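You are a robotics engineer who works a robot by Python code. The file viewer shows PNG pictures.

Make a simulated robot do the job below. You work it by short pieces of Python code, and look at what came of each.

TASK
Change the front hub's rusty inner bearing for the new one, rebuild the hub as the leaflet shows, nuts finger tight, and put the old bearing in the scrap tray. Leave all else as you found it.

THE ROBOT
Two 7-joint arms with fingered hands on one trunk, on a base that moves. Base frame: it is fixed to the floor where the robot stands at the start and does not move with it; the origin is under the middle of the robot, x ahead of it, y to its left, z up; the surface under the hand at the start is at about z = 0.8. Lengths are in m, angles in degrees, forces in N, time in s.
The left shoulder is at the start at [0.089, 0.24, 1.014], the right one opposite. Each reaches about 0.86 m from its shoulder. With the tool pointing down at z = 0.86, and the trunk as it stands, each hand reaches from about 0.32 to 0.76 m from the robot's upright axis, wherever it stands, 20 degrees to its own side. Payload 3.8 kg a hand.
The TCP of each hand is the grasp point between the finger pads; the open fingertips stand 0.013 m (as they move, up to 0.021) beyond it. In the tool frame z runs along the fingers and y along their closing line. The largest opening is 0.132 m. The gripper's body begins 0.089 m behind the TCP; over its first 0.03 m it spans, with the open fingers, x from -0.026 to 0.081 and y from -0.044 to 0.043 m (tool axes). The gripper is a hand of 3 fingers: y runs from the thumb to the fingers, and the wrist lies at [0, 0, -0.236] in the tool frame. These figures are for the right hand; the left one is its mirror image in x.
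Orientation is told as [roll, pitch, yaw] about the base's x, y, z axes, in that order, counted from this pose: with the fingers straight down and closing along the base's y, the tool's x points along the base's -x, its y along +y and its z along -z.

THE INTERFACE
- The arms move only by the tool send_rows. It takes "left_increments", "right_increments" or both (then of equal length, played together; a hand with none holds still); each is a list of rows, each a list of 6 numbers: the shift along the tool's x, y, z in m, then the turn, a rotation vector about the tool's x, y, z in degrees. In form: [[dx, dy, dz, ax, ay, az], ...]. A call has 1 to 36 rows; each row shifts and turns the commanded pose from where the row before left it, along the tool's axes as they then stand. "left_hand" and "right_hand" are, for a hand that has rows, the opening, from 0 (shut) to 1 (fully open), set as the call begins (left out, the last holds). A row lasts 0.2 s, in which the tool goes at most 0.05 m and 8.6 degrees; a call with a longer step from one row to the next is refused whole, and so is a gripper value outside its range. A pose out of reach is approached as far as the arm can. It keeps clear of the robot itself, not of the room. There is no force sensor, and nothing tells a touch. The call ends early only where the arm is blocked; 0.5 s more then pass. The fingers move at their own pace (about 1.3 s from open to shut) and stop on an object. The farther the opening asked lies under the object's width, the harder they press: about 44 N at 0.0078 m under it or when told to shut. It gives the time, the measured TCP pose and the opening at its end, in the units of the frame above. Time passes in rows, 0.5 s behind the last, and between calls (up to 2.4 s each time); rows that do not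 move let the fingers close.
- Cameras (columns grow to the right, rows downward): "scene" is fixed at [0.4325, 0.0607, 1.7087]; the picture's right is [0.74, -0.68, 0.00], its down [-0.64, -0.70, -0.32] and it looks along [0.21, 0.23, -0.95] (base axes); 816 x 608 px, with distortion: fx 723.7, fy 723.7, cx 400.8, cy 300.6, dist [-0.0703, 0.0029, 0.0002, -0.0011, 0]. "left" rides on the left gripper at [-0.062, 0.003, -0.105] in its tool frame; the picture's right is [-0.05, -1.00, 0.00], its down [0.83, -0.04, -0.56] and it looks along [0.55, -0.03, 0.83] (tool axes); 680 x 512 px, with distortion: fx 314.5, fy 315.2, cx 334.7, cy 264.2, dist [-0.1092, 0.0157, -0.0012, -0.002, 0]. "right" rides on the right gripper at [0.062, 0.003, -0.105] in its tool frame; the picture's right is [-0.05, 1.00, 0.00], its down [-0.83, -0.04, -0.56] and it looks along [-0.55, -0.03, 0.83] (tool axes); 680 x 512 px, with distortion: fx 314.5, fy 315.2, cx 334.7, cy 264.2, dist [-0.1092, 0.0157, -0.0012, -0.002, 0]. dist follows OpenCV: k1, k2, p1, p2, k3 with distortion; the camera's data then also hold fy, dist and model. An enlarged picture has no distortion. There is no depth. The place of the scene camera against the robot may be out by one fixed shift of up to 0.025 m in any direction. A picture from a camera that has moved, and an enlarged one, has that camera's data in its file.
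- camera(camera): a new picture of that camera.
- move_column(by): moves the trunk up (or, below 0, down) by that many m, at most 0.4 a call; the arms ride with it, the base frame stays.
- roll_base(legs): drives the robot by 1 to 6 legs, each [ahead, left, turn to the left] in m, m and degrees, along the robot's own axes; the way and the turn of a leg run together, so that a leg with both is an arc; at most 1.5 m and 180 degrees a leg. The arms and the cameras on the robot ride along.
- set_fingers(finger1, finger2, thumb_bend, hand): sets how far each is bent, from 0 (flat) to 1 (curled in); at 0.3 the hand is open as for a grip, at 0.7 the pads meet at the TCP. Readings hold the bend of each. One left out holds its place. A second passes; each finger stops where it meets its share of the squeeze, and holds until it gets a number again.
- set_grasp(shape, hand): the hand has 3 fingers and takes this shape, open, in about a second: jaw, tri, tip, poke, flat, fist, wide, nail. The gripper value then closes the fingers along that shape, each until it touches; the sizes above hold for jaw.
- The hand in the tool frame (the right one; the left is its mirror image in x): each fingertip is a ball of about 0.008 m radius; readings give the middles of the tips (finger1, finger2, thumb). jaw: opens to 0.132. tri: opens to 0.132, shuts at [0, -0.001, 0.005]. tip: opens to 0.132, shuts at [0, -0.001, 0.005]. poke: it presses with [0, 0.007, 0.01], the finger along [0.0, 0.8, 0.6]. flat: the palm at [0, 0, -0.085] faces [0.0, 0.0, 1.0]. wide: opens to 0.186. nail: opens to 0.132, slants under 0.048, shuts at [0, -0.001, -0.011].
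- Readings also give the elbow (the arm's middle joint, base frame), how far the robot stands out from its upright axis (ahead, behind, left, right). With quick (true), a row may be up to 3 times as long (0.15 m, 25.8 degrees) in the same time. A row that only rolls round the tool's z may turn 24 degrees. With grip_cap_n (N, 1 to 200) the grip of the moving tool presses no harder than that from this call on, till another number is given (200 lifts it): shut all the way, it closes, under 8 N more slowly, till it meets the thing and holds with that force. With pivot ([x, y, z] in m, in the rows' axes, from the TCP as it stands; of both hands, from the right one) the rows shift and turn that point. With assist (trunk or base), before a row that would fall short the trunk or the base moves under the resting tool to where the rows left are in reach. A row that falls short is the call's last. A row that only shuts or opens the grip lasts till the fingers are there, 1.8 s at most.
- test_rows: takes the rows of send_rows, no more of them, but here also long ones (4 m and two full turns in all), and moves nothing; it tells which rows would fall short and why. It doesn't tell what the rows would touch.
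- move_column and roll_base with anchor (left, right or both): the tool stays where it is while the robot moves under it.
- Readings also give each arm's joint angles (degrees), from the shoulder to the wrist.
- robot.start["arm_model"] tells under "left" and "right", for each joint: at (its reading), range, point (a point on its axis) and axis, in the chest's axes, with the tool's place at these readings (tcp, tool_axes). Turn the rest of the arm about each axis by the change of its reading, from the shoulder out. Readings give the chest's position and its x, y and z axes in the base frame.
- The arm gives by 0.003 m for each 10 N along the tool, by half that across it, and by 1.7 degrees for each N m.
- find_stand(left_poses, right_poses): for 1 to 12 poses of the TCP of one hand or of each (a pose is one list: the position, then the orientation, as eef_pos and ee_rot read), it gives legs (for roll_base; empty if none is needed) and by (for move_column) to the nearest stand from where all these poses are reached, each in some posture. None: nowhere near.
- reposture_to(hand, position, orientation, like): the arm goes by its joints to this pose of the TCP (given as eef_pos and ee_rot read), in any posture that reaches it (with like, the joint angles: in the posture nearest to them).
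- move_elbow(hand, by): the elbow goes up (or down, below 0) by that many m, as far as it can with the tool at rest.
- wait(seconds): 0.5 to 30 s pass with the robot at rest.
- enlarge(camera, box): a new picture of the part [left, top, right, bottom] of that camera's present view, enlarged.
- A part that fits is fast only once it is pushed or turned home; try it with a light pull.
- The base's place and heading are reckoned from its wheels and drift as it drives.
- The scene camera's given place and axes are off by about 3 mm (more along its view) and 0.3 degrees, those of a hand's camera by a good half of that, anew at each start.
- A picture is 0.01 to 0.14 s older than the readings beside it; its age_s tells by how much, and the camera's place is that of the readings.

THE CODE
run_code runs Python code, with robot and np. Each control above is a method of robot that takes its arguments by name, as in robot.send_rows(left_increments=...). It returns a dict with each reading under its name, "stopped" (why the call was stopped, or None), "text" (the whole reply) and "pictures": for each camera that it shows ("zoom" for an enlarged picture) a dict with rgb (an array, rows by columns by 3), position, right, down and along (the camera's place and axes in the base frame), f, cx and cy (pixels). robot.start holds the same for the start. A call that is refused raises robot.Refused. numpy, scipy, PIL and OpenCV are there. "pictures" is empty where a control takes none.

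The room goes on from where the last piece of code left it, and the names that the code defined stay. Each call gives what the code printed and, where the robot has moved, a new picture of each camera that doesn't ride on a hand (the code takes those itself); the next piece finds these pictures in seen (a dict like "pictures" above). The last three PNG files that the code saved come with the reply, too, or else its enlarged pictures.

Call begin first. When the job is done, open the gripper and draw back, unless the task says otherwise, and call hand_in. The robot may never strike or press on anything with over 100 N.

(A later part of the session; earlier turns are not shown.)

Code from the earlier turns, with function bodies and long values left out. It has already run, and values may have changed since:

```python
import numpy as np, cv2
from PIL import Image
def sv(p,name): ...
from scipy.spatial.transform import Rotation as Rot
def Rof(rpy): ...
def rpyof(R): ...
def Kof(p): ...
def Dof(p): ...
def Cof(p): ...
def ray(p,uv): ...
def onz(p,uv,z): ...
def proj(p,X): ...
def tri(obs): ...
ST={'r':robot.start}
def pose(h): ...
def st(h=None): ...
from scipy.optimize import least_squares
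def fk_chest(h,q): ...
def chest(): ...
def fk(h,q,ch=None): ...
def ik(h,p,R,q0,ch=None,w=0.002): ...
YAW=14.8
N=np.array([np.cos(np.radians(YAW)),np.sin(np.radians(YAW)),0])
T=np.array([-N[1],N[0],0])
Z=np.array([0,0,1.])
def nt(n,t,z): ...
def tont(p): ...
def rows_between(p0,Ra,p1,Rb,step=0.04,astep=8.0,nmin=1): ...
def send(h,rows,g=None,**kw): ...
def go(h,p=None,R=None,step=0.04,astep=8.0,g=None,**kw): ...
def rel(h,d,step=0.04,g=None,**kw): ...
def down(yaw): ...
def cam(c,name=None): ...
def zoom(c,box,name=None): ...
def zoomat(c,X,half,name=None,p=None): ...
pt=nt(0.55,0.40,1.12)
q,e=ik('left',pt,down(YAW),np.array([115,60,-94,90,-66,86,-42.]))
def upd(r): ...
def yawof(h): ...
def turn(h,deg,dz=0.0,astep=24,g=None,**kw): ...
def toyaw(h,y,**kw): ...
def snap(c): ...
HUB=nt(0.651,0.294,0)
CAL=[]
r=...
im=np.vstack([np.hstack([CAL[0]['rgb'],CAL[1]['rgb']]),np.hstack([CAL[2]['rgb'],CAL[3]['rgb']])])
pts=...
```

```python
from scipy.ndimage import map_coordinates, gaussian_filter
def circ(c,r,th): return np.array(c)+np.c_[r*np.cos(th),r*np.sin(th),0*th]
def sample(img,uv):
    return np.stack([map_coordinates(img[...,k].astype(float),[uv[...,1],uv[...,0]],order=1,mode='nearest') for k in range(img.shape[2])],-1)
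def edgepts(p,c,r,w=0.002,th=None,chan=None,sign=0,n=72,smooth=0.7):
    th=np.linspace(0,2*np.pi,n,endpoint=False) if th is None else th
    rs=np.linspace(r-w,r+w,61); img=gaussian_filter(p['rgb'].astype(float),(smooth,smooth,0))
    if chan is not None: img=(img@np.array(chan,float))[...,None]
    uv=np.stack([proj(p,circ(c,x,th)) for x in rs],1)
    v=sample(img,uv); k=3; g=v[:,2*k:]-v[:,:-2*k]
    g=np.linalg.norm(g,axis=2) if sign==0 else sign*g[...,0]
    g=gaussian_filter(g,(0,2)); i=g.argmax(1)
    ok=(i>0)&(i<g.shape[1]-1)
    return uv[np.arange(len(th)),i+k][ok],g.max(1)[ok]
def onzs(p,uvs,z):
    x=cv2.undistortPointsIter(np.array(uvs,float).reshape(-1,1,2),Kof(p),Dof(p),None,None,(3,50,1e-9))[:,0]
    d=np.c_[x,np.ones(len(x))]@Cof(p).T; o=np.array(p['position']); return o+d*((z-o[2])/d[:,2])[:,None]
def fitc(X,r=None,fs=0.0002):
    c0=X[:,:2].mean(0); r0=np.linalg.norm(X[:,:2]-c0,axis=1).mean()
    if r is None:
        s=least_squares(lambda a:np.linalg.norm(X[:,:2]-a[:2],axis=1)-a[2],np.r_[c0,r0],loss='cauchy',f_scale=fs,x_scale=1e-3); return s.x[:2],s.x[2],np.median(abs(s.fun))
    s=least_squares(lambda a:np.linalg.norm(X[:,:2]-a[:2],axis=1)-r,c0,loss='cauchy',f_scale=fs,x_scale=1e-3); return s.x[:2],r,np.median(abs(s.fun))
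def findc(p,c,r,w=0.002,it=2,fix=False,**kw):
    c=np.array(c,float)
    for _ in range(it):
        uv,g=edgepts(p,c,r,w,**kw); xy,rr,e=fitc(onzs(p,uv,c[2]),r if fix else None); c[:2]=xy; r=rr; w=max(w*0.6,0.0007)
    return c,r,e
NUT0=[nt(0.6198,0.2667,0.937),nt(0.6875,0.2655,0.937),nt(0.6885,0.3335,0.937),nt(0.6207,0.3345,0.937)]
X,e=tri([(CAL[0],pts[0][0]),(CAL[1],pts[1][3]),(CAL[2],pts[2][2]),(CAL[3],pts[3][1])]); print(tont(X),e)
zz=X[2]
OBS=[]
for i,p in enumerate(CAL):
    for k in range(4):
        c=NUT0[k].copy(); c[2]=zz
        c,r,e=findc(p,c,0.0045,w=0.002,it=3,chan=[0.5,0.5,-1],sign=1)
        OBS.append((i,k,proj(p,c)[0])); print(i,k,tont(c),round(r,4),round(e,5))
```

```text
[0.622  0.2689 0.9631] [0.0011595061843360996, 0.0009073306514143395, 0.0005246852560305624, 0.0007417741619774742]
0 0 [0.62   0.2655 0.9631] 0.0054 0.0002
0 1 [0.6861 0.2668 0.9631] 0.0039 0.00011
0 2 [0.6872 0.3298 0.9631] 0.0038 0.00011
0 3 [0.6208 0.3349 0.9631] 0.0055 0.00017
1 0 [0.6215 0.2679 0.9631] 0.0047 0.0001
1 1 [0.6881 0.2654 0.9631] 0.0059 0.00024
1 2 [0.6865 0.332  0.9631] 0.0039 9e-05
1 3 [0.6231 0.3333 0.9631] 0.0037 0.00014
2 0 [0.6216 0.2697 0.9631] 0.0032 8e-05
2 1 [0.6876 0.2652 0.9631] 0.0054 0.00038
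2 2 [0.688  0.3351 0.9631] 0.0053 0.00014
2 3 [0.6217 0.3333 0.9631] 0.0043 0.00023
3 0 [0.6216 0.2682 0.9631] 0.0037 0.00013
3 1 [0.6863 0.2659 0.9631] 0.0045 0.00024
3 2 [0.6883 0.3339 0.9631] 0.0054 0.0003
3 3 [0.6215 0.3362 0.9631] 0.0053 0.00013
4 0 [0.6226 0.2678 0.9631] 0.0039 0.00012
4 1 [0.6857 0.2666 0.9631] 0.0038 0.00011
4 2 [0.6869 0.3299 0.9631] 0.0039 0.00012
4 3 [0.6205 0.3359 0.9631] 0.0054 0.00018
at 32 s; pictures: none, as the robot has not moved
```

```python
CZ=[]
HUB=nt(0.6545,0.3005,0)
def zsnap(c,X,half):
    p=zoomat(c,X,half); p['tcp'],p['R']=pose(c); return p
for y in (200,140,60,-20,-100):
    toyaw('left',y); r=upd(robot.wait(seconds=0.5)); CZ.append(zsnap('left',HUB+Z*0.92,125))
im=np.vstack([np.hstack([CZ[0]['rgb'],CZ[1]['rgb']]),np.hstack([CZ[2]['rgb'],CZ[3]['rgb']])]); Image.fromarray(im).save('a.png')
for p in CZ: print(p['position'],p['tcp'],p['f'],p['cx'],p['cy'],p['R'].T@(p['position']-p['tcp']))
```

```text
[0.4986 0.4267 1.1448] [0.5554 0.4506 1.0396] 587.5 321.6 463.5 [-0.061   0.0028 -0.1055]
[0.5056 0.4872 1.1446] [0.5555 0.4507 1.0392] 584.3 319.4 481.5 [-0.0617  0.0035 -0.1054]
[0.5833 0.5058 1.1461] [0.5549 0.4501 1.0409] 583.7 347.8 488.6 [-0.0628  0.0034 -0.105 ]
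[0.6133 0.4332 1.1446] [0.5543 0.4513 1.0401] 586.8 358.7 470.4 [-0.0614  0.0035 -0.1046]
[0.5477 0.3897 1.1436] [0.5555 0.4508 1.0407] 589.8 337.0 450.9 [-0.0614  0.003  -0.103 ]
at 39 s; pictures: scene, a.png
```

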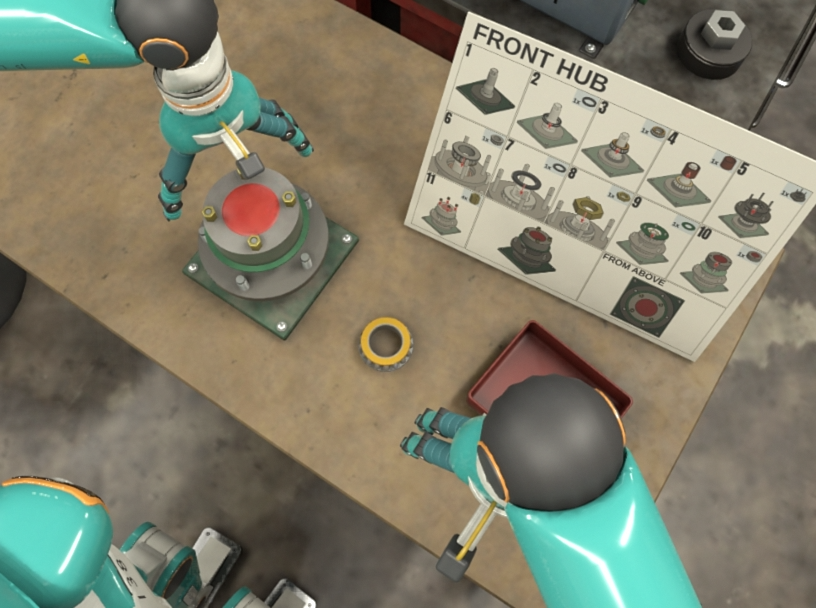

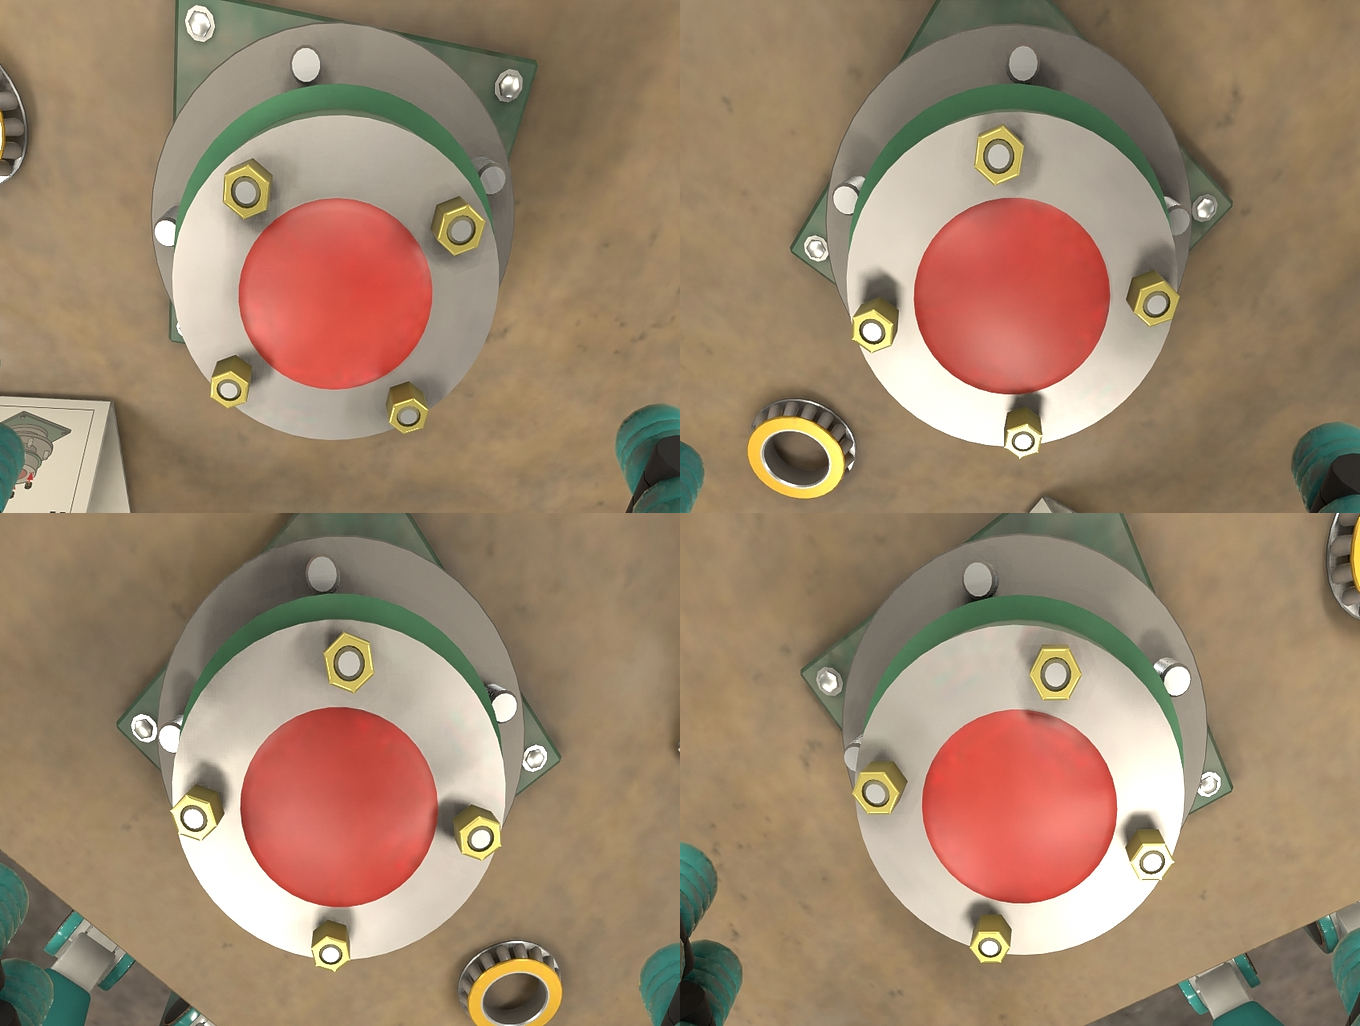

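```python
NUT0=[nt(0.6217,0.2685,0.963),nt(0.6865,0.2665,0.963),nt(0.6875,0.3315,0.963),nt(0.6225,0.3333,0.963)]
OBS=[]
for i,p in enumerate(CZ):
    for k in range(4):
        c=NUT0[k].copy()
        c,r,e=findc(p,c,0.0035,w=0.002,it=3,chan=[0,0,1],sign=-1)
        OBS.append((i,k,proj(p,c)[0])); print(i,k,tont(c),round(r,4),round(e,5))
# bolts by hand
man={0:[(200,23),(509,86)],1:[(137,248),(526,208)],2:[(143,214),(535,245)],3:[(148,168),(530,271)]}
BOLT=[nt(0.581,0.228,0.812),nt(0.727,0.226,0.812),nt(0.728,0.372,0.812),nt(0.582,0.374,0.812)]
for i,l in man.items():
    for uv in l:
        X=onz(CZ[i],uv,0.812); k=int(np.argmin([np.linalg.norm(X-b) for b in BOLT])); OBS.append((i,4+k,np.array(uv,float))); print(i,k,tont(X))
```

```text
0 0 [0.6228 0.2679 0.963 ] 0.0029 3e-05
0 1 [0.6862 0.2668 0.963 ] 0.0029 4e-05
0 2 [0.6874 0.3303 0.963 ] 0.0029 6e-05
0 3 [0.624  0.3316 0.963 ] 0.0029 5e-05
1 0 [0.6213 0.2671 0.963 ] 0.003 3e-05
1 1 [0.6864 0.2661 0.963 ] 0.0044 0.0001
1 2 [0.6872 0.331  0.963 ] 0.0045 0.00027
1 3 [0.6213 0.333  0.963 ] 0.004 0.00018
2 0 [0.6211 0.2684 0.963 ] 0.003 4e-05
2 1 [0.6852 0.2671 0.963 ] 0.003 4e-05
2 2 [0.6863 0.3311 0.963 ] 0.0029 3e-05
2 3 [0.6223 0.3323 0.963 ] 0.003 4e-05
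3 0 [0.6213 0.2699 0.963 ] 0.003 3e-05
3 1 [0.6866 0.2662 0.963 ] 0.0036 0.00016
3 2 [0.6861 0.3323 0.963 ] 0.0029 4e-05
3 3 [0.6226 0.3335 0.963 ] 0.003 3e-05
4 0 [0.6225 0.2687 0.963 ] 0.0029 3e-05
4 1 [0.6858 0.2677 0.963 ] 0.0029 5e-05
4 2 [0.6868 0.3308 0.963 ] 0.0029 6e-05
4 3 [0.6235 0.332  0.963 ] 0.0029 3e-05
0 0 [0.5816 0.2282 0.812 ]
0 3 [0.5844 0.3747 0.812 ]
1 0 [0.5804 0.2264 0.812 ]
1 2 [0.7298 0.37   0.812 ]
2 3 [0.5813 0.3742 0.812 ]
2 1 [0.7257 0.2238 0.812 ]
3 2 [0.7275 0.3737 0.812 ]
3 0 [0.5775 0.2289 0.812 ]
at 39 s; pictures: none, as the robot has not moved
```

```python
OBS=[o for o in OBS if o[1]>=4]
for i,p in enumerate(CZ):
    for k in range(4):
        best=None
        for dx in (-0.001,0,0.001):
            for dy in (-0.001,0,0.001):
                c,r,e=findc(p,NUT0[k]+[dx,dy,0],0.003,w=0.001,it=3,chan=[0,0,1],sign=-1)
                if abs(r-0.00295)<0.0002 and (best is None or e<best[2]): best=(c,r,e)
        if best: OBS.append((i,k,proj(p,best[0])[0]))
print(len(OBS))
TC=np.mean([p['R'].T@(p['position']-p['tcp']) for p in CZ+CAL],0); 
TR=Rot.from_matrix([p['R'].T@Cof(p) for p in CZ+CAL]).mean().as_matrix(); print(TC,TR)
def withpose(p,pos,C):
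    q=dict(p); q['position']=pos; q['right'],q['down'],q['along']=C.T; return q
tcp0=np.mean([p['tcp'] for p in CZ],0)
ys=(200,140,60,-20,-100)
def ba(mode):
    def cams(x):
        out=[]
        for i,p in enumerate(CZ):
            if mode=='cam': pos,C=p['position'],Cof(p)
            elif mode=='tcp': pos,C=p['tcp']+p['R']@TC,p['R']@TR
            else:
                R=down(rpyof(p['R'])[2]+x[30+i]*100); pos,C=tcp0+R@TC,R@TR
            out.append(withpose(p,pos+C@x[:3],C@Rot.from_rotvec(x[3:6]).as_matrix()))
        return out
    def f(x):
        cs=cams(x); X=x[6:30].reshape(8,3)
        return np.r_[np.concatenate([(proj(cs[i],X[k])[0]-uv)*(1 if k<4 else 0.5) for i,k,uv in OBS]),x[:3]/0.002*0.5,x[3:6]/0.0035*0.5,x[30:]*100/0.15*0.5]
    s=least_squares(f,np.r_[np.zeros(6),np.ravel(NUT0+BOLT),np.zeros(5)],x_scale=1e-3)
    print(mode,'rms',np.sqrt(np.mean(s.fun**2)),s.x[:3],np.degrees(s.x[3:6])); print(np.array([tont(x) for x in s.x[6:30].reshape(8,3)]))
    return s.x
for m in('cam','tcp','cmd'): xs=ba(m)
```

```text
28
[-0.0617  0.0029 -0.1046] [[-0.0528  0.8308  0.5541]
 [-0.9986 -0.044  -0.0292]
 [ 0.0002 -0.5548  0.832 ]]
cam rms 0.8433545873149914 [ 0.0012 -0.0052 -0.0048] [-0.024  -0.0942 -0.062 ]
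[[ 0.6188  0.2659  0.9463]
 [ 0.6887  0.2647  0.9459]
 [ 0.6901  0.3347  0.9455]
 [ 0.62    0.3359  0.9458]
 [ 0.574   0.223   0.788 ]
 [-0.0738  3.1409  9.2149]
 [ 0.7347  0.3779  0.7883]
 [ 0.577   0.3816  0.7855]]
tcp rms 0.43096533898778794 [ 0.0009 -0.0021 -0.001 ] [-0.0521 -0.0712 -0.0276]
[[ 0.621   0.268   0.9587]
 [ 0.6861  0.2667  0.9583]
 [ 0.6873  0.3317  0.9587]
 [ 0.6223  0.3329  0.959 ]
 [ 0.5798  0.2281  0.8105]
 [ 1.1614 -1.351  -3.7762]
 [ 0.7295  0.3721  0.8116]
 [ 0.5829  0.3748  0.8133]]
cmd rms 0.8458618312463773 [0.0008 0.     0.    ] [-0.0952 -0.0888 -0.0695]
[[ 0.6219  0.2686  0.965 ]
 [ 0.685   0.2673  0.9642]
 [ 0.6861  0.3303  0.9644]
 [ 0.6231  0.3315  0.9649]
 [ 0.5814  0.2288  0.82  ]
 [-2.2065 11.3439 32.9117]
 [ 0.7272  0.3691  0.8202]
 [ 0.5841  0.3721  0.8227]]
at 39 s; pictures: none, as the robot has not moved
```

```python
toyaw('left',-75)
for (dn,dt,z,y) in [(0.0,0.0,1.0,-75),(0.0,0.12,1.03,-75),(-0.08,0.02,1.03,-75),(0.05,0.05,1.12,-75),(-0.02,-0.08,1.05,105),(0.0,0.06,1.12,105),(-0.1,0.0,1.03,195)]:
    toyaw('left',y); go('left',HUB+nt(dn,dt,z),down(y)); upd(robot.wait(seconds=0.5)); CZ.append(zsnap('left',HUB+Z*0.92,125)); st('left')
im=np.vstack([np.hstack([CZ[5]['rgb'],CZ[6]['rgb']]),np.hstack([CZ[9]['rgb'],CZ[11]['rgb']])]); Image.fromarray(im).save('a.png')
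```

```text
left [0.557  0.4569 1.001 ] [0.1, 0.1, -75.1] w 0.1316 q [106.5, 46.4, -88.2, 81.4, -74.7, 82.5, -124.6] t 40.8
left [0.5228 0.5744 1.0294] [0.1, 0.1, -75.1] w 0.1316 q [104.6, 62.7, -86.3, 85.9, -74.4, 86.3, -135.9] t 42.5
left [0.4746 0.4571 1.0308] [-0.1, 0.0, -75.1] w 0.1316 q [108.6, 57.9, -85.5, 102.9, -73.1, 83.4, -113.8] t 44.2
left [0.5901 0.5178 1.1204] [-0.1, 0.0, -75.1] w 0.1316 q [114.3, 45.6, -84.5, 59.3, -70.7, 97.6, -141.6] t 45.9
left [0.5559 0.3753 1.0512] [0.3, 0.2, 105.1] w 0.1316 q [123.4, 36.9, -103.0, 77.1, -57.1, 76.9, 57.0] t 49.8
left [0.5408 0.5167 1.12  ] [-0.1, -0.3, 105.0] w 0.1316 q [125.8, 54.2, -104.0, 77.3, -57.4, 86.1, 42.4] t 51.5
left [0.4577 0.4325 1.0312] [-0.1, -0.1, -165.2] w 0.1316 q [138.2, 51.0, -122.6, 107.1, -52.5, 59.4, 149.3] t 54.7
at 55 s; pictures: scene, a.png
```

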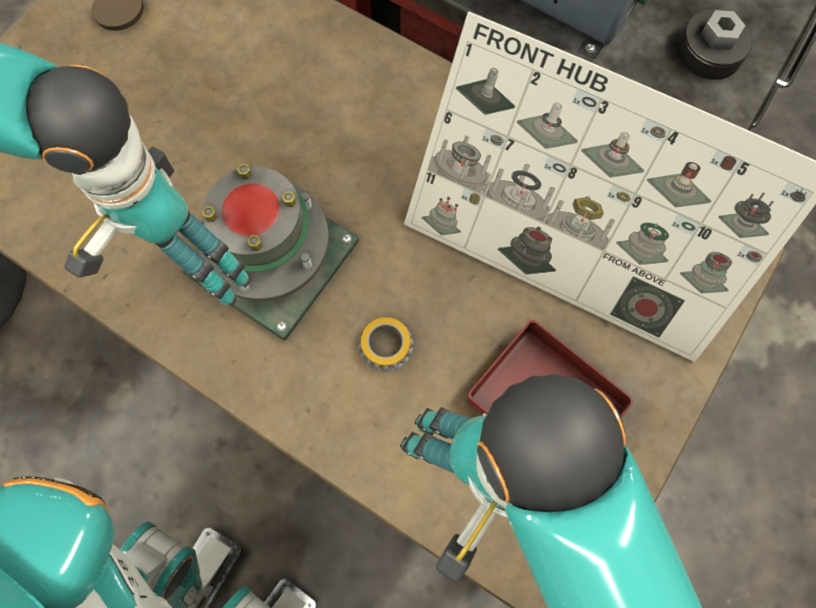

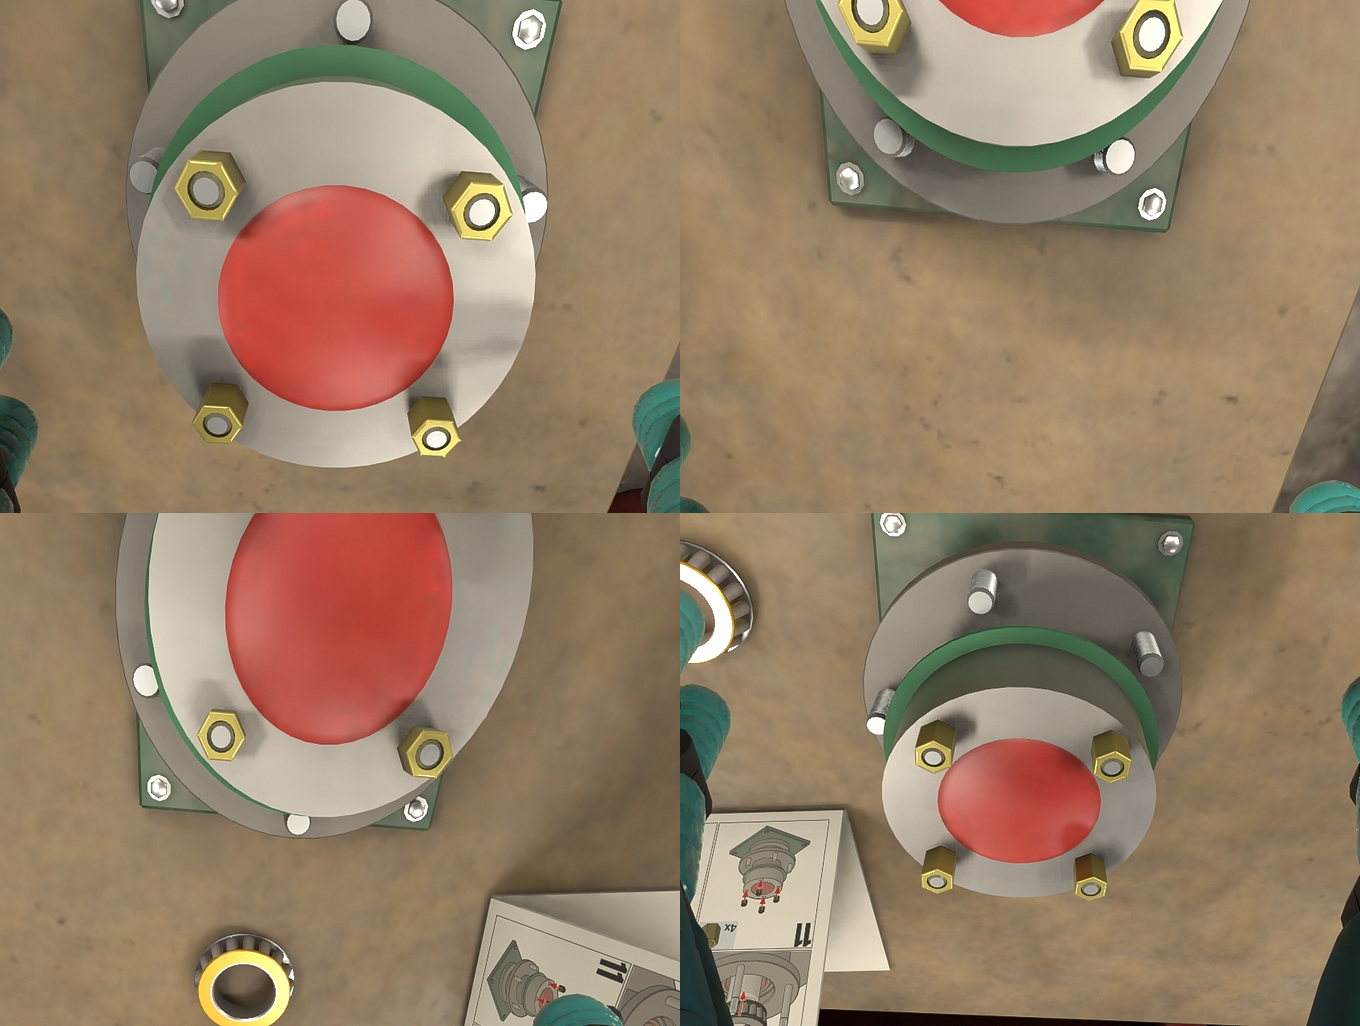

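```python
NUT0=[nt(0.621,0.268,0.959),nt(0.6861,0.2667,0.959),nt(0.6873,0.3317,0.959),nt(0.6223,0.3329,0.959)]
def inimg(p,X,m=15):
    u,v=proj(p,X)[0]; H,W=p['rgb'].shape[:2]; return m<u<W-m and m<v<H-m
def findstud(p,c0,r0=0.003,rg=0.002):
    best=None
    for dx in (-rg,-rg/2,0,rg/2,rg):
        for dy in (-rg,-rg/2,0,rg/2,rg):
            try: c,r,e=findc(p,c0+[dx,dy,0],r0,w=0.001,it=2,chan=[0,0,1],sign=-1,n=24)
            except Exception: continue
            if abs(r-r0)<0.00025 and (best is None or e<best[2]): best=(c,r,e)
    return best
for i in range(5,12):
    p=CZ[i]
    for k in range(4):
        if inimg(p,NUT0[k]):
            b=findstud(p,NUT0[k])
            if b and b[2]<0.0001: OBS.append((i,k,proj(p,b[0])[0])); print(i,k,tont(b[0]),b[1:])
for i,l in {5:[(529,29)],6:[(169,179),(472,203)],9:[(158,275),(415,296)],11:[(212,11),(490,30)]}.items():
    for uv in l:
        X=onz(CZ[i],uv,0.812); k=int(np.argmin([np.linalg.norm(X-b) for b in BOLT])); OBS.append((i,4+k,np.array(uv,float))); print(i,k,tont(X))
def ba(mode):
    nv=len(CZ)
    def cams(x):
        out=[]
        for i,p in enumerate(CZ):
            if mode=='cam': pos,C=p['position'],Cof(p)
            else: pos,C=p['tcp']+p['R']@TC,p['R']@TR
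            e=x[30+6*i:36+6*i]; dR=Rot.from_rotvec(e[3:]).as_matrix()
            out.append(withpose(p,pos+C@x[:3]+e[:3],dR@C@Rot.from_rotvec(x[3:6]).as_matrix()))
        return out
    def f(x):
        cs=cams(x); X=x[6:30].reshape(8,3); e=x[30:].reshape(-1,6)
        return np.r_[np.concatenate([(proj(cs[i],X[k])[0]-uv)/(0.3 if k<4 else 0.8) for i,k,uv in OBS]),x[:3]/0.002,x[3:6]/0.0035,e[:,:3].ravel()/0.0004,e[:,3:].ravel()/0.002]
    s=least_squares(f,np.r_[np.zeros(6),np.ravel(NUT0+BOLT),np.zeros(6*nv)],x_scale=1e-3)
    print(mode,'cost',s.cost,s.x[:3],np.degrees(s.x[3:6])); print(np.array([tont(x) for x in s.x[6:30].reshape(8,3)]))
    e=s.x[30:].reshape(-1,6); print(e[:,:3].std(0),np.degrees(e[:,3:].std(0)))
    return s.x
xc=ba('cam'); xt=ba('tcp')
```

```text
5 0 [0.622  0.2711 0.959 ] (np.float64(0.003006713784650181), np.float64(1.3441153427758666e-05))
5 2 [0.688  0.3308 0.959 ] (np.float64(0.002777842019707089), np.float64(6.905308754077792e-05))
5 3 [0.6234 0.3363 0.959 ] (np.float64(0.00303744001960502), np.float64(4.158703927553144e-05))
6 3 [0.6226 0.3356 0.959 ] (np.float64(0.0029727770167451897), np.float64(1.95305095770672e-05))
7 0 [0.6222 0.2691 0.959 ] (np.float64(0.0029602050015715116), np.float64(1.4272028643045904e-05))
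7 1 [0.6868 0.2677 0.959 ] (np.float64(0.0029777149087871014), np.float64(2.948767121055797e-05))
7 2 [0.689  0.3303 0.959 ] (np.float64(0.003130347516404871), np.float64(9.414253049718456e-05))
7 3 [0.6237 0.3337 0.959 ] (np.float64(0.0030110333016754114), np.float64(3.853397252921568e-05))
8 0 [0.6218 0.2695 0.959 ] (np.float64(0.0030515661485080404), np.float64(2.5602091029145162e-05))
8 1 [0.6869 0.2684 0.959 ] (np.float64(0.0029762299154780874), np.float64(2.9483511487152832e-05))
8 2 [0.6881 0.3335 0.959 ] (np.float64(0.0030359843538050077), np.float64(3.149817854328847e-05))
8 3 [0.623  0.3346 0.959 ] (np.float64(0.003066464817319167), np.float64(3.768336629378214e-05))
9 0 [0.6213 0.2669 0.959 ] (np.float64(0.0029739146423595924), np.float64(2.570997592050224e-05))
9 1 [0.6861 0.2658 0.959 ] (np.float64(0.002939587357730761), np.float64(3.4514196205498275e-05))
10 0 [0.6213 0.2657 0.959 ] (np.float64(0.003011105929973417), np.float64(5.407795897682333e-05))
10 1 [0.6864 0.2644 0.959 ] (np.float64(0.0030874099682244253), np.float64(3.340999818282663e-05))
10 2 [0.6876 0.3294 0.959 ] (np.float64(0.0030737332586399002), np.float64(2.4375567669629276e-05))
10 3 [0.6225 0.3306 0.959 ] (np.float64(0.0030252403768682174), np.float64(4.299772057948488e-05))
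11 0 [0.6225 0.2684 0.959 ] (np.float64(0.00297700061504066), np.float64(4.090588352385059e-05))
11 1 [0.6867 0.2672 0.959 ] (np.float64(0.0029683176373158336), np.float64(5.393822657072649e-05))
11 2 [0.6879 0.3317 0.959 ] (np.float64(0.0029679677014089263), np.float64(5.164574979265907e-05))
11 3 [0.6238 0.3329 0.959 ] (np.float64(0.002983760740540649), np.float64(4.451277807189405e-05))
5 0 [0.5805 0.2304 0.812 ]
6 2 [0.7286 0.3737 0.812 ]
6 3 [0.5826 0.3757 0.812 ]
9 0 [0.5798 0.2274 0.812 ]
9 1 [0.726  0.2248 0.812 ]
11 0 [0.5823 0.2285 0.812 ]
11 3 [0.5845 0.3744 0.812 ]
cam cost 373.81765874143593 [ 0.0012 -0.0024 -0.0014] [-0.1777 -0.0799 -0.2181]
[[0.6213 0.2681 0.958 ]
 [0.6865 0.267  0.9578]
 [0.6879 0.3319 0.9572]
 [0.6223 0.3333 0.9583]
 [0.5803 0.2275 0.8095]
 [0.7267 0.2247 0.8093]
 [0.7296 0.3726 0.8105]
 [0.5827 0.3745 0.8116]]
[0.0002 0.0003 0.0007] [0.0811 0.1309 0.298 ]
tcp cost 367.9971761538855 [ 0.001  -0.0022 -0.0013] [-0.1019 -0.1025 -0.0979]
[[0.621  0.2677 0.9576]
 [0.6863 0.2665 0.9574]
 [0.6878 0.3315 0.9569]
 [0.6222 0.333  0.958 ]
 [0.5797 0.2271 0.808 ]
 [0.7269 0.2241 0.8074]
 [0.73   0.3723 0.8093]
 [0.5823 0.3748 0.8099]]
[0.0002 0.0003 0.0008] [0.1293 0.1181 0.2475]
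at 55 s; pictures: none, as the robot has not moved
```

```python
OBS=[o for o in OBS if (o[0],o[1]) not in [(5,2),(7,2)]]
xc=ba('cam'); xt=ba('tcp')
```

```text
cam cost 35.908767447388584 [ 0.0011 -0.0024 -0.0014] [-0.2658 -0.0805 -0.1562]
[[0.6215 0.2682 0.9595]
 [0.6864 0.2671 0.9593]
 [0.6875 0.332  0.9593]
 [0.6226 0.3331 0.9594]
 [0.5807 0.2284 0.8145]
 [0.7264 0.2249 0.8115]
 [0.7287 0.3719 0.8145]
 [0.5832 0.3739 0.8145]]
[0.0003 0.0003 0.0005] [0.0574 0.0464 0.0755]
tcp cost 28.938370680052483 [ 0.0008 -0.0022 -0.0013] [-0.1891 -0.099  -0.035 ]
[[0.6212 0.2678 0.959 ]
 [0.6863 0.2666 0.9589]
 [0.6874 0.3316 0.959 ]
 [0.6224 0.3328 0.9591]
 [0.5801 0.228  0.8131]
 [0.7266 0.2243 0.8097]
 [0.7291 0.3716 0.8134]
 [0.5829 0.3742 0.8128]]
[0.0002 0.0003 0.0004] [0.0586 0.057  0.0505]
at 55 s; pictures: none, as the robot has not moved
```

```python
MNT={'left':(TC+TR@xt[:3],TR@Rot.from_rotvec(xt[3:6]).as_matrix())}
def fix(p,h='left'):
    tc,tr=MNT[h]; return withpose(p,p['tcp']+p['R']@tc,p['R']@tr)
CF=[]
for i,p in enumerate(CZ):
    q=fix(p); e=xt[30+6*i:36+6*i]; CF.append(withpose(q,q['position']+e[:3],Rot.from_rotvec(e[3:]).as_matrix()@Cof(q)))
STUD=xt[6:18].reshape(4,3).copy(); BOLT=list(xt[18:30].reshape(4,3)); HUB=STUD.mean(0)*[1,1,0]; print(HUB,tont(HUB))
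def scanz(ps,c,r,zs,w=0.003,**kw):
    for z in zs:
        Xs=[]
        for p in ps:
            th=np.linspace(0,2*np.pi,120,endpoint=False); th=np.array([t for t in th if inimg(p,circ([c[0],c[1],z],r,np.array([t]))[0])])
            if len(th)<5: continue
            uv,g=edgepts(p,[c[0],c[1],z],r,w,th=th,**kw); Xs.append(onzs(p,uv,z))
        xy,rr,e=fitc(np.vstack(Xs)); print(round(z,4),xy-HUB[:2],round(rr,4),round(e,5))
print('red');scanz(CF,HUB,0.033,np.arange(0.942,0.951,0.001),chan=[1,-1,0],sign=-1)
print('cap');scanz(CF,HUB,0.057,np.arange(0.942,0.951,0.001))
print('gasket');scanz(CF,HUB,0.063,np.arange(0.906,0.921,0.002),chan=[-1,1,0],sign=-1)
```

```text
[0.5561 0.4569 0.    ] [0.6543 0.2997 0.    ]
red
0.942 [0.0003 0.0003] 0.0339 0.0006
0.943 [0.0003 0.0002] 0.0337 0.0004
0.944 [0.0001 0.0001] 0.0335 0.00018
0.945 [ 0. -0.] 0.0334 5e-05
0.946 [-0.     -0.0001] 0.0332 0.00025
0.947 [-0.0001 -0.0002] 0.0331 0.00049
0.948 [-0.0002 -0.0003] 0.0329 0.0007
0.949 [-0.0002 -0.0004] 0.0328 0.00091
0.95 [-0.0003 -0.0005] 0.0326 0.00106
0.951 [-0.0004 -0.0005] 0.0325 0.00114
cap
0.942 [0.0004 0.0002] 0.0566 0.00063
0.943 [0.0003 0.0001] 0.0563 0.00041
0.944 [0.0001 0.    ] 0.0561 0.00019
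0.945 [-0. -0.] 0.0559 8e-05
0.946 [-0. -0.] 0.0557 0.00026
0.947 [-0.  0.] 0.0556 0.00041
0.948 [0.0001 0.0001] 0.0557 0.00046
0.949 [ 0. -0.] 0.0557 0.0005
0.95 [ 0. -0.] 0.0558 0.00061
0.951 [-0.     -0.0001] 0.0558 0.00072
gasket
0.906 [ 0.0001 -0.    ] 0.063 0.00038
0.908 [0.0001 0.    ] 0.063 0.00022
0.91 [0.0001 0.    ] 0.0628 0.00026
0.912 [ 0.0001 -0.    ] 0.0627 0.0004
0.914 [ 0.0001 -0.    ] 0.0626 0.00053
0.916 [ 0.0001 -0.0001] 0.0626 0.00074
0.918 [ 0.0001 -0.0001] 0.0625 0.0009
0.92 [-0.     -0.0001] 0.0625 0.00104
at 55 s; pictures: none, as the robot has not moved
```

```python
from PIL import ImageDraw
def ortho(p,c,half,n=400,grid=None):
    # top view in bench axes: up=+N, left=+T
    a=np.linspace(half,-half,n); X=np.array(c)[None,None]+a[:,None,None]*N+a[None,:,None]*T
    uv=proj(p,X.reshape(-1,3)).reshape(n,n,2).astype(np.float32)
    im=cv2.remap(p['rgb'],uv[...,0],uv[...,1],cv2.INTER_CUBIC)
    if grid:
        for k in np.arange(-np.floor(half/grid),np.floor(half/grid)+1):
            x=int(round((half-k*grid)/(2*half)*(n-1))); col=(255,0,0) if k==0 else (0,200,255)
            ov=im.copy(); cv2.line(ov,(x,0),(x,n),col,1); cv2.line(ov,(0,x),(n,x),col,1); im=cv2.addWeighted(ov,0.45,im,0.55,0)
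    return im
Image.fromarray(np.hstack([ortho(CF[i],STUD[k],0.012,300,0.005) for k,i in enumerate((0,3,2,1))])).save('a.png')
go('left',HUB+nt(-0.05,0.15,1.03),down(190))
for sh in ('jaw','tri','tip','nail'):
    r=upd(robot.set_grasp(shape=sh,hand='left'))
    for g in (1,0.6,0.3,0.2,0.1,0):
        r=send('left',[[0]*6],g=g); print(sh,g,r['left_grip_width'],r['left_bend'],r['left_fingertips'])
    if sh=='tip': cam('left','b.png')
    if sh=='jaw': cam('left','c.png')
```

```text
jaw 1 0.1316 [0.3, 0.3, 0.3] [[-0.0123, 0.074, 0.0055], [0.0123, 0.0739, 0.0054], [-0.0005, -0.0746, 0.0042]]
jaw 0.6 0.079 [0.46, 0.46, 0.47] [[-0.012, 0.0465, 0.0053], [0.0126, 0.0472, 0.0044], [0.0001, -0.0493, 0.0039]]
jaw 0.3 0.0391 [0.58, 0.58, 0.58] [[-0.0113, 0.0271, 0.0051], [0.0125, 0.0272, 0.0049], [-0.0003, -0.0285, 0.0037]]
jaw 0.2 0.0261 [0.63, 0.63, 0.62] [[-0.0116, 0.0204, 0.0055], [0.0124, 0.0199, 0.0043], [-0.0004, -0.0201, 0.0036]]
jaw 0.1 0.0139 [0.67, 0.67, 0.66] [[-0.0121, 0.0147, 0.0054], [0.0124, 0.0138, 0.0052], [0.0003, -0.0145, 0.0031]]
jaw 0 0.0002 [0.74, 0.74, 0.75] [[-0.0118, -0.0008, 0.001], [0.0117, -0.0007, 0.001], [-0.0001, 0.004, -0.0012]]
tri 1 0.1299 [0.3, 0.3, 0.31] [[-0.0125, 0.0738, 0.0056], [0.0117, 0.0739, 0.0045], [0.0001, -0.0752, 0.0039]]
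tri 0.6 0.0785 [0.47, 0.47, 0.46] [[-0.0121, 0.0471, 0.0056], [0.0119, 0.0467, 0.0061], [0.0002, -0.0495, 0.0039]]
tri 0.3 0.0397 [0.58, 0.59, 0.58] [[-0.012, 0.028, 0.0045], [0.0123, 0.0262, 0.0048], [0.0006, -0.0274, 0.0042]]
tri 0.2 0.0239 [0.64, 0.64, 0.64] [[-0.0123, 0.0181, 0.0041], [0.0111, 0.0179, 0.004], [0.0002, -0.0168, 0.0031]]
tri 0.1 0.0118 [0.71, 0.71, 0.68] [[-0.0125, 0.0072, 0.0035], [0.0125, 0.0085, 0.0023], [0.0002, -0.0084, 0.0007]]
tri 0 0.0 [0.73, 0.73, 0.73] [[-0.0122, 0.0015, 0.0037], [0.0119, 0.0017, 0.0042], [0.0001, -0.0031, 0.001]]
tip 1 0.132 [0.3, 0.3, 0.28] [[-0.0122, 0.0736, 0.0044], [0.0121, 0.0744, 0.0065], [-0.0002, -0.0751, 0.0056]]
tip 0.6 0.0782 [0.46, 0.46, 0.47] [[-0.0122, 0.0476, 0.0061], [0.0121, 0.0471, 0.0051], [0.0, -0.0482, 0.0039]]
tip 0.3 0.0404 [0.58, 0.58, 0.58] [[-0.0129, 0.0276, 0.0048], [0.0119, 0.0268, 0.0047], [0.0002, -0.0278, 0.0038]]
tip 0.2 0.025 [0.63, 0.63, 0.63] [[-0.0123, 0.0199, 0.005], [0.0118, 0.02, 0.0049], [0.0002, -0.0209, 0.0035]]
tip 0.1 0.0117 [0.67, 0.68, 0.67] [[-0.0116, 0.0126, 0.0052], [0.0127, 0.0126, 0.0052], [-0.0002, -0.0128, 0.0045]]
tip 0 0.0 [0.73, 0.73, 0.72] [[-0.0118, 0.0012, 0.0036], [0.0121, 0.0013, 0.0025], [-0.0005, 0.0015, 0.0005]]
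nail 1 0.1319 [0.3, 0.3, 0.3] [[-0.0121, 0.0736, 0.0054], [0.0119, 0.0738, 0.0049], [0.0004, -0.0753, 0.0036]]
nail 0.6 0.0787 [0.46, 0.46, 0.47] [[-0.0126, 0.0472, 0.0044], [0.0117, 0.0467, 0.0048], [0.0002, -0.0491, 0.0042]]
nail 0.3 0.0387 [0.62, 0.62, 0.45] [[-0.0117, 0.028, -0.0112], [0.0116, 0.0283, -0.0109], [-0.0004, -0.0296, -0.0119]]
nail 0.2 0.0249 [0.68, 0.68, 0.51] [[-0.0115, 0.0207, -0.0121], [0.0123, 0.0216, -0.0105], [-0.0004, -0.0221, -0.0117]]
nail 0.1 0.0117 [0.72, 0.72, 0.56] [[-0.0121, 0.0144, -0.0105], [0.012, 0.0141, -0.0109], [-0.0002, -0.0149, -0.0121]]
nail 0 0.0 [0.77, 0.77, 0.9] [[-0.0116, 0.003, -0.0129], [0.0121, 0.0032, -0.0119], [-0.0004, -0.0039, -0.0151]]
at 88 s; pictures: scene, a.png, c.png, b.png
```

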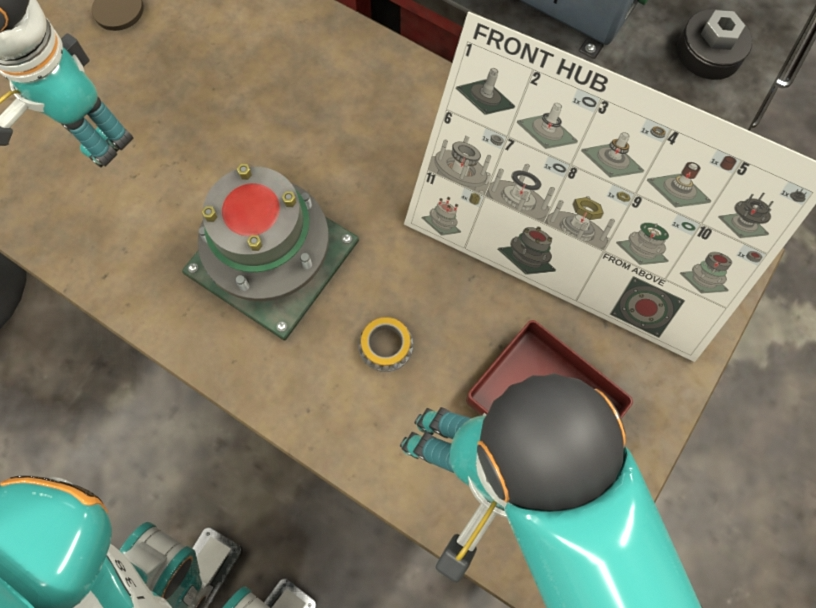

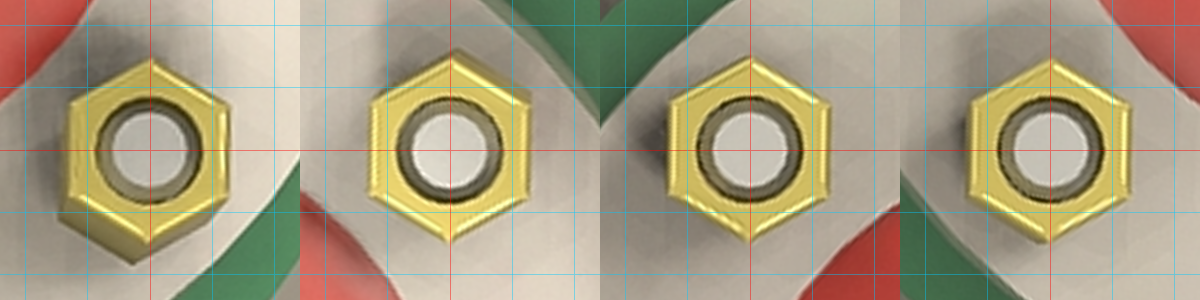

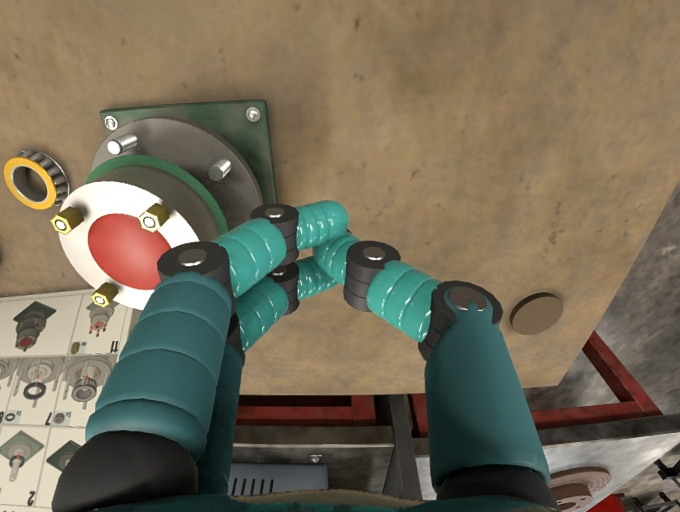

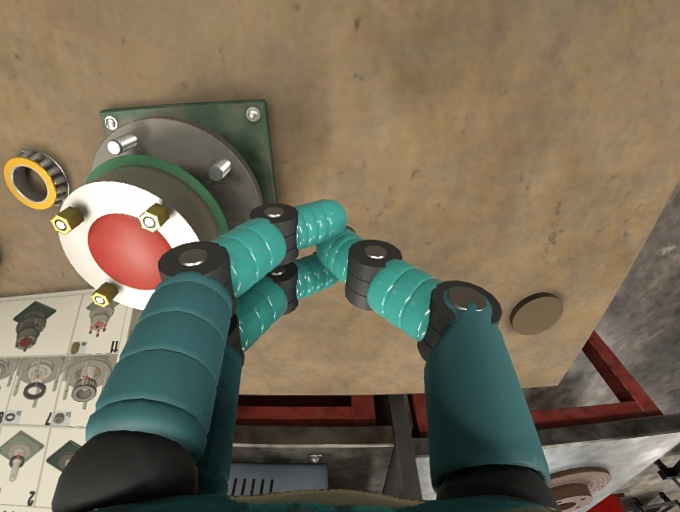

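```python
upd(robot.set_grasp(shape='jaw',hand='left'))
def Raxis(a,deg): return Rot.from_rotvec(np.array(a)/np.linalg.norm(a)*np.radians(deg)).as_matrix()
RV=Raxis(N,45)@down(YAW+90); print(RV)
pv=nt(0.63,0.10,0.95)
p0,Ra=pose('right')
rows=rows_between(p0,Ra,nt(0.58,0.0,1.05),down(YAW+90))+rows_between(nt(0.58,0.0,1.05),down(YAW+90),pv,RV)
print(robot.test_rows(right_increments=rows)['text'])
print(ik('right',pv,RV,np.array(ST['r']['right_joint angles'])))
```

```text
[[ 0.1806 -0.9668 -0.1806]
 [-0.6836 -0.2554  0.6836]
 [-0.7071  0.     -0.7071]]
every row is in reach
right fingertips at the last pose, as now bent (base frame): [[0.512, 0.234, 0.937], [0.507, 0.251, 0.954], [0.653, 0.28, 0.946]]
(array([  56.659 ,   48.9648,  -36.2631,   90.6651,  100.3138,  -73.1585, -140.4534]), np.float64(6.901529800128114e-05))
at 89 s; pictures: scene
```

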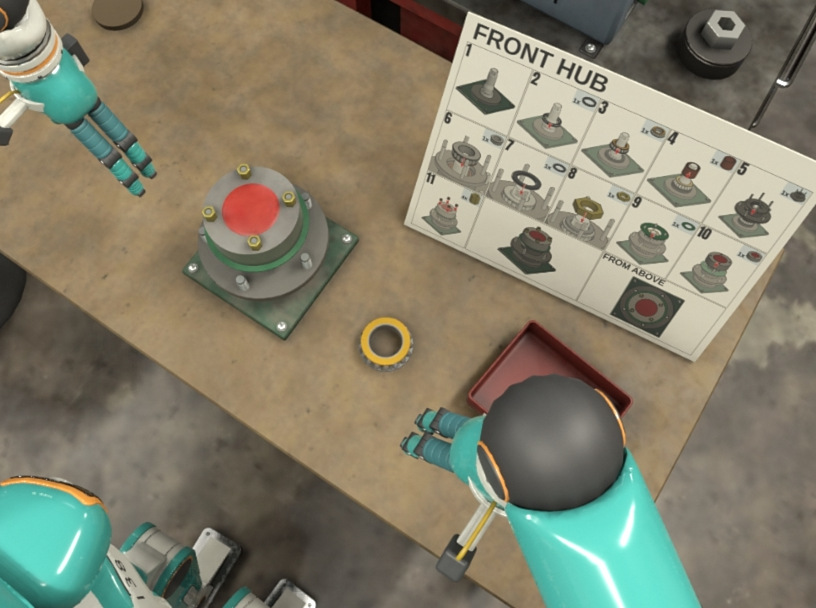

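```python
RV=Raxis(Z,-17)@Raxis(N,45)@down(YAW+90); PV=nt(0.595,0.105,0.95)
go('right',nt(0.56,0.0,1.05),down(YAW+73)); go('right',PV,RV); upd(robot.wait(seconds=0.5)); st()
pr=snap('right'); sv(pr,'a.png'); RZ=zsnap('right',HUB+Z*0.89,110); sv(RZ,'b.png')
```

```text
left [0.4698 0.5896 1.0295] [-0.1, 0.1, -169.8] w 0.1304 q [129.8, 68.2, -123.2, 99.0, -59.4, 67.7, 125.2] t 93.7
right [0.5488 0.2538 0.9501] [0.1, -44.9, 87.8] w 0.1323 q [58.2, 63.4, -48.7, 112.5, 91.5, -50.9, -110.4] t 93.7
at 94 s; pictures: scene, a.png, b.png
```

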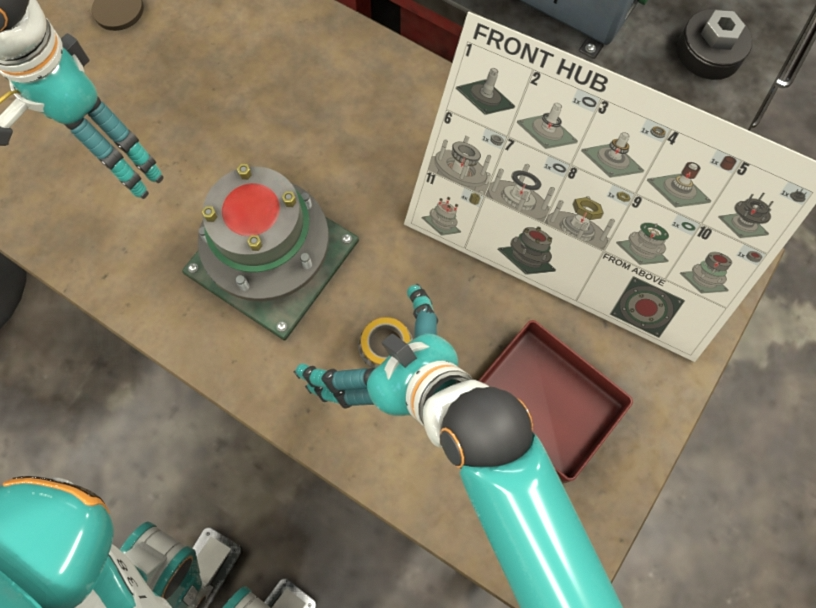

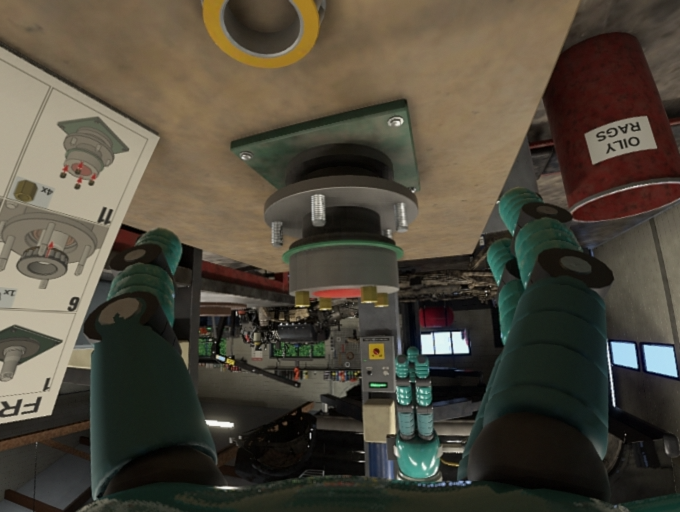

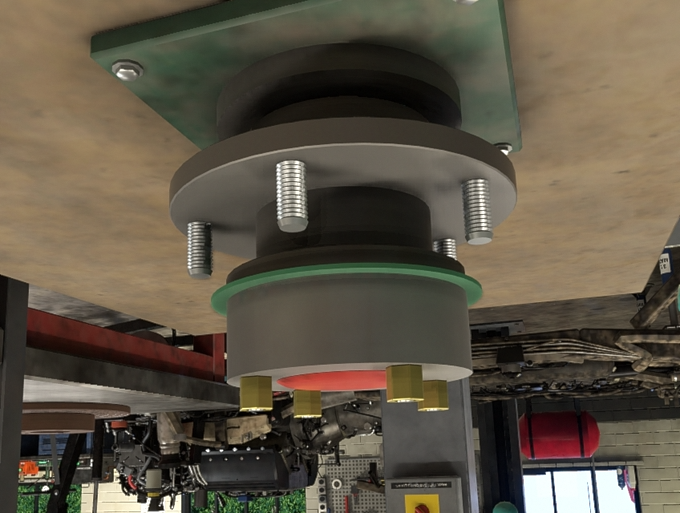

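```python
def side(p,c,hw,hh=None,n=800,grid=0.01,lab=True):
    hh=hh or hw*0.75; c=np.array(c,float); d=c-np.array(p['position']); d[2]=0; d/=np.linalg.norm(d); rt=np.cross(d,Z)
    m=int(n*hh/hw); a=np.linspace(-hw,hw,n); b=np.linspace(hh,-hh,m)
    X=c[None,None]+b[:,None,None]*Z+a[None,:,None]*rt
    uv=proj(p,X.reshape(-1,3)).reshape(m,n,2).astype(np.float32)
    im=cv2.remap(p['rgb'],uv[...,0],uv[...,1],cv2.INTER_CUBIC)
    im=(255*(im/255.)**0.75).astype(np.uint8)
    if grid:
        ov=im.copy()
        for k in np.arange(-np.floor(hw/grid),np.floor(hw/grid)+1):
            x=int(round((hw+k*grid)/(2*hw)*(n-1))); cv2.line(ov,(x,0),(x,m),(255,0,0) if k==0 else (0,200,255),1)
        zs=np.arange(np.ceil((c[2]-hh)/grid),np.floor((c[2]+hh)/grid)+1)*grid
        for z in zs:
            y=int(round((c[2]+hh-z)/(2*hh)*(m-1))); cv2.line(ov,(0,y),(n,y),(0,200,255),1)
        im=cv2.addWeighted(ov,0.3,im,0.7,0)
        if lab:
            for z in zs:
                y=int(round((c[2]+hh-z)/(2*hh)*(m-1))); cv2.putText(im,'%.3f'%z,(2,y+4),0,0.4,(255,255,0),1,cv2.LINE_AA)
    return im
def save(im,name): Image.fromarray(im).save(name)
RZ2=zsnap('right',HUB+Z*0.945,45); sv(RZ2,'b.png')
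print(proj(RZ,STUD),proj(RZ,BOLT)); print(proj(RZ2,STUD))
save(side(RZ,HUB+Z*0.885,0.11,0.09,1000),'a.png')
```

```text
[[399.1303 398.7545]
 [249.5381 407.9823]
 [302.314  415.3363]
 [428.0912 408.0932]] [[459.7519 -12.1536]
 [116.9367  59.9567]
 [256.4853 187.6029]
 [494.7043 147.1544]]
[[482.3193 312.523 ]
 [105.8288 335.7474]
 [238.6541 354.2557]
 [555.2075 336.0265]]
at 94 s; pictures: b.png, a.png
```

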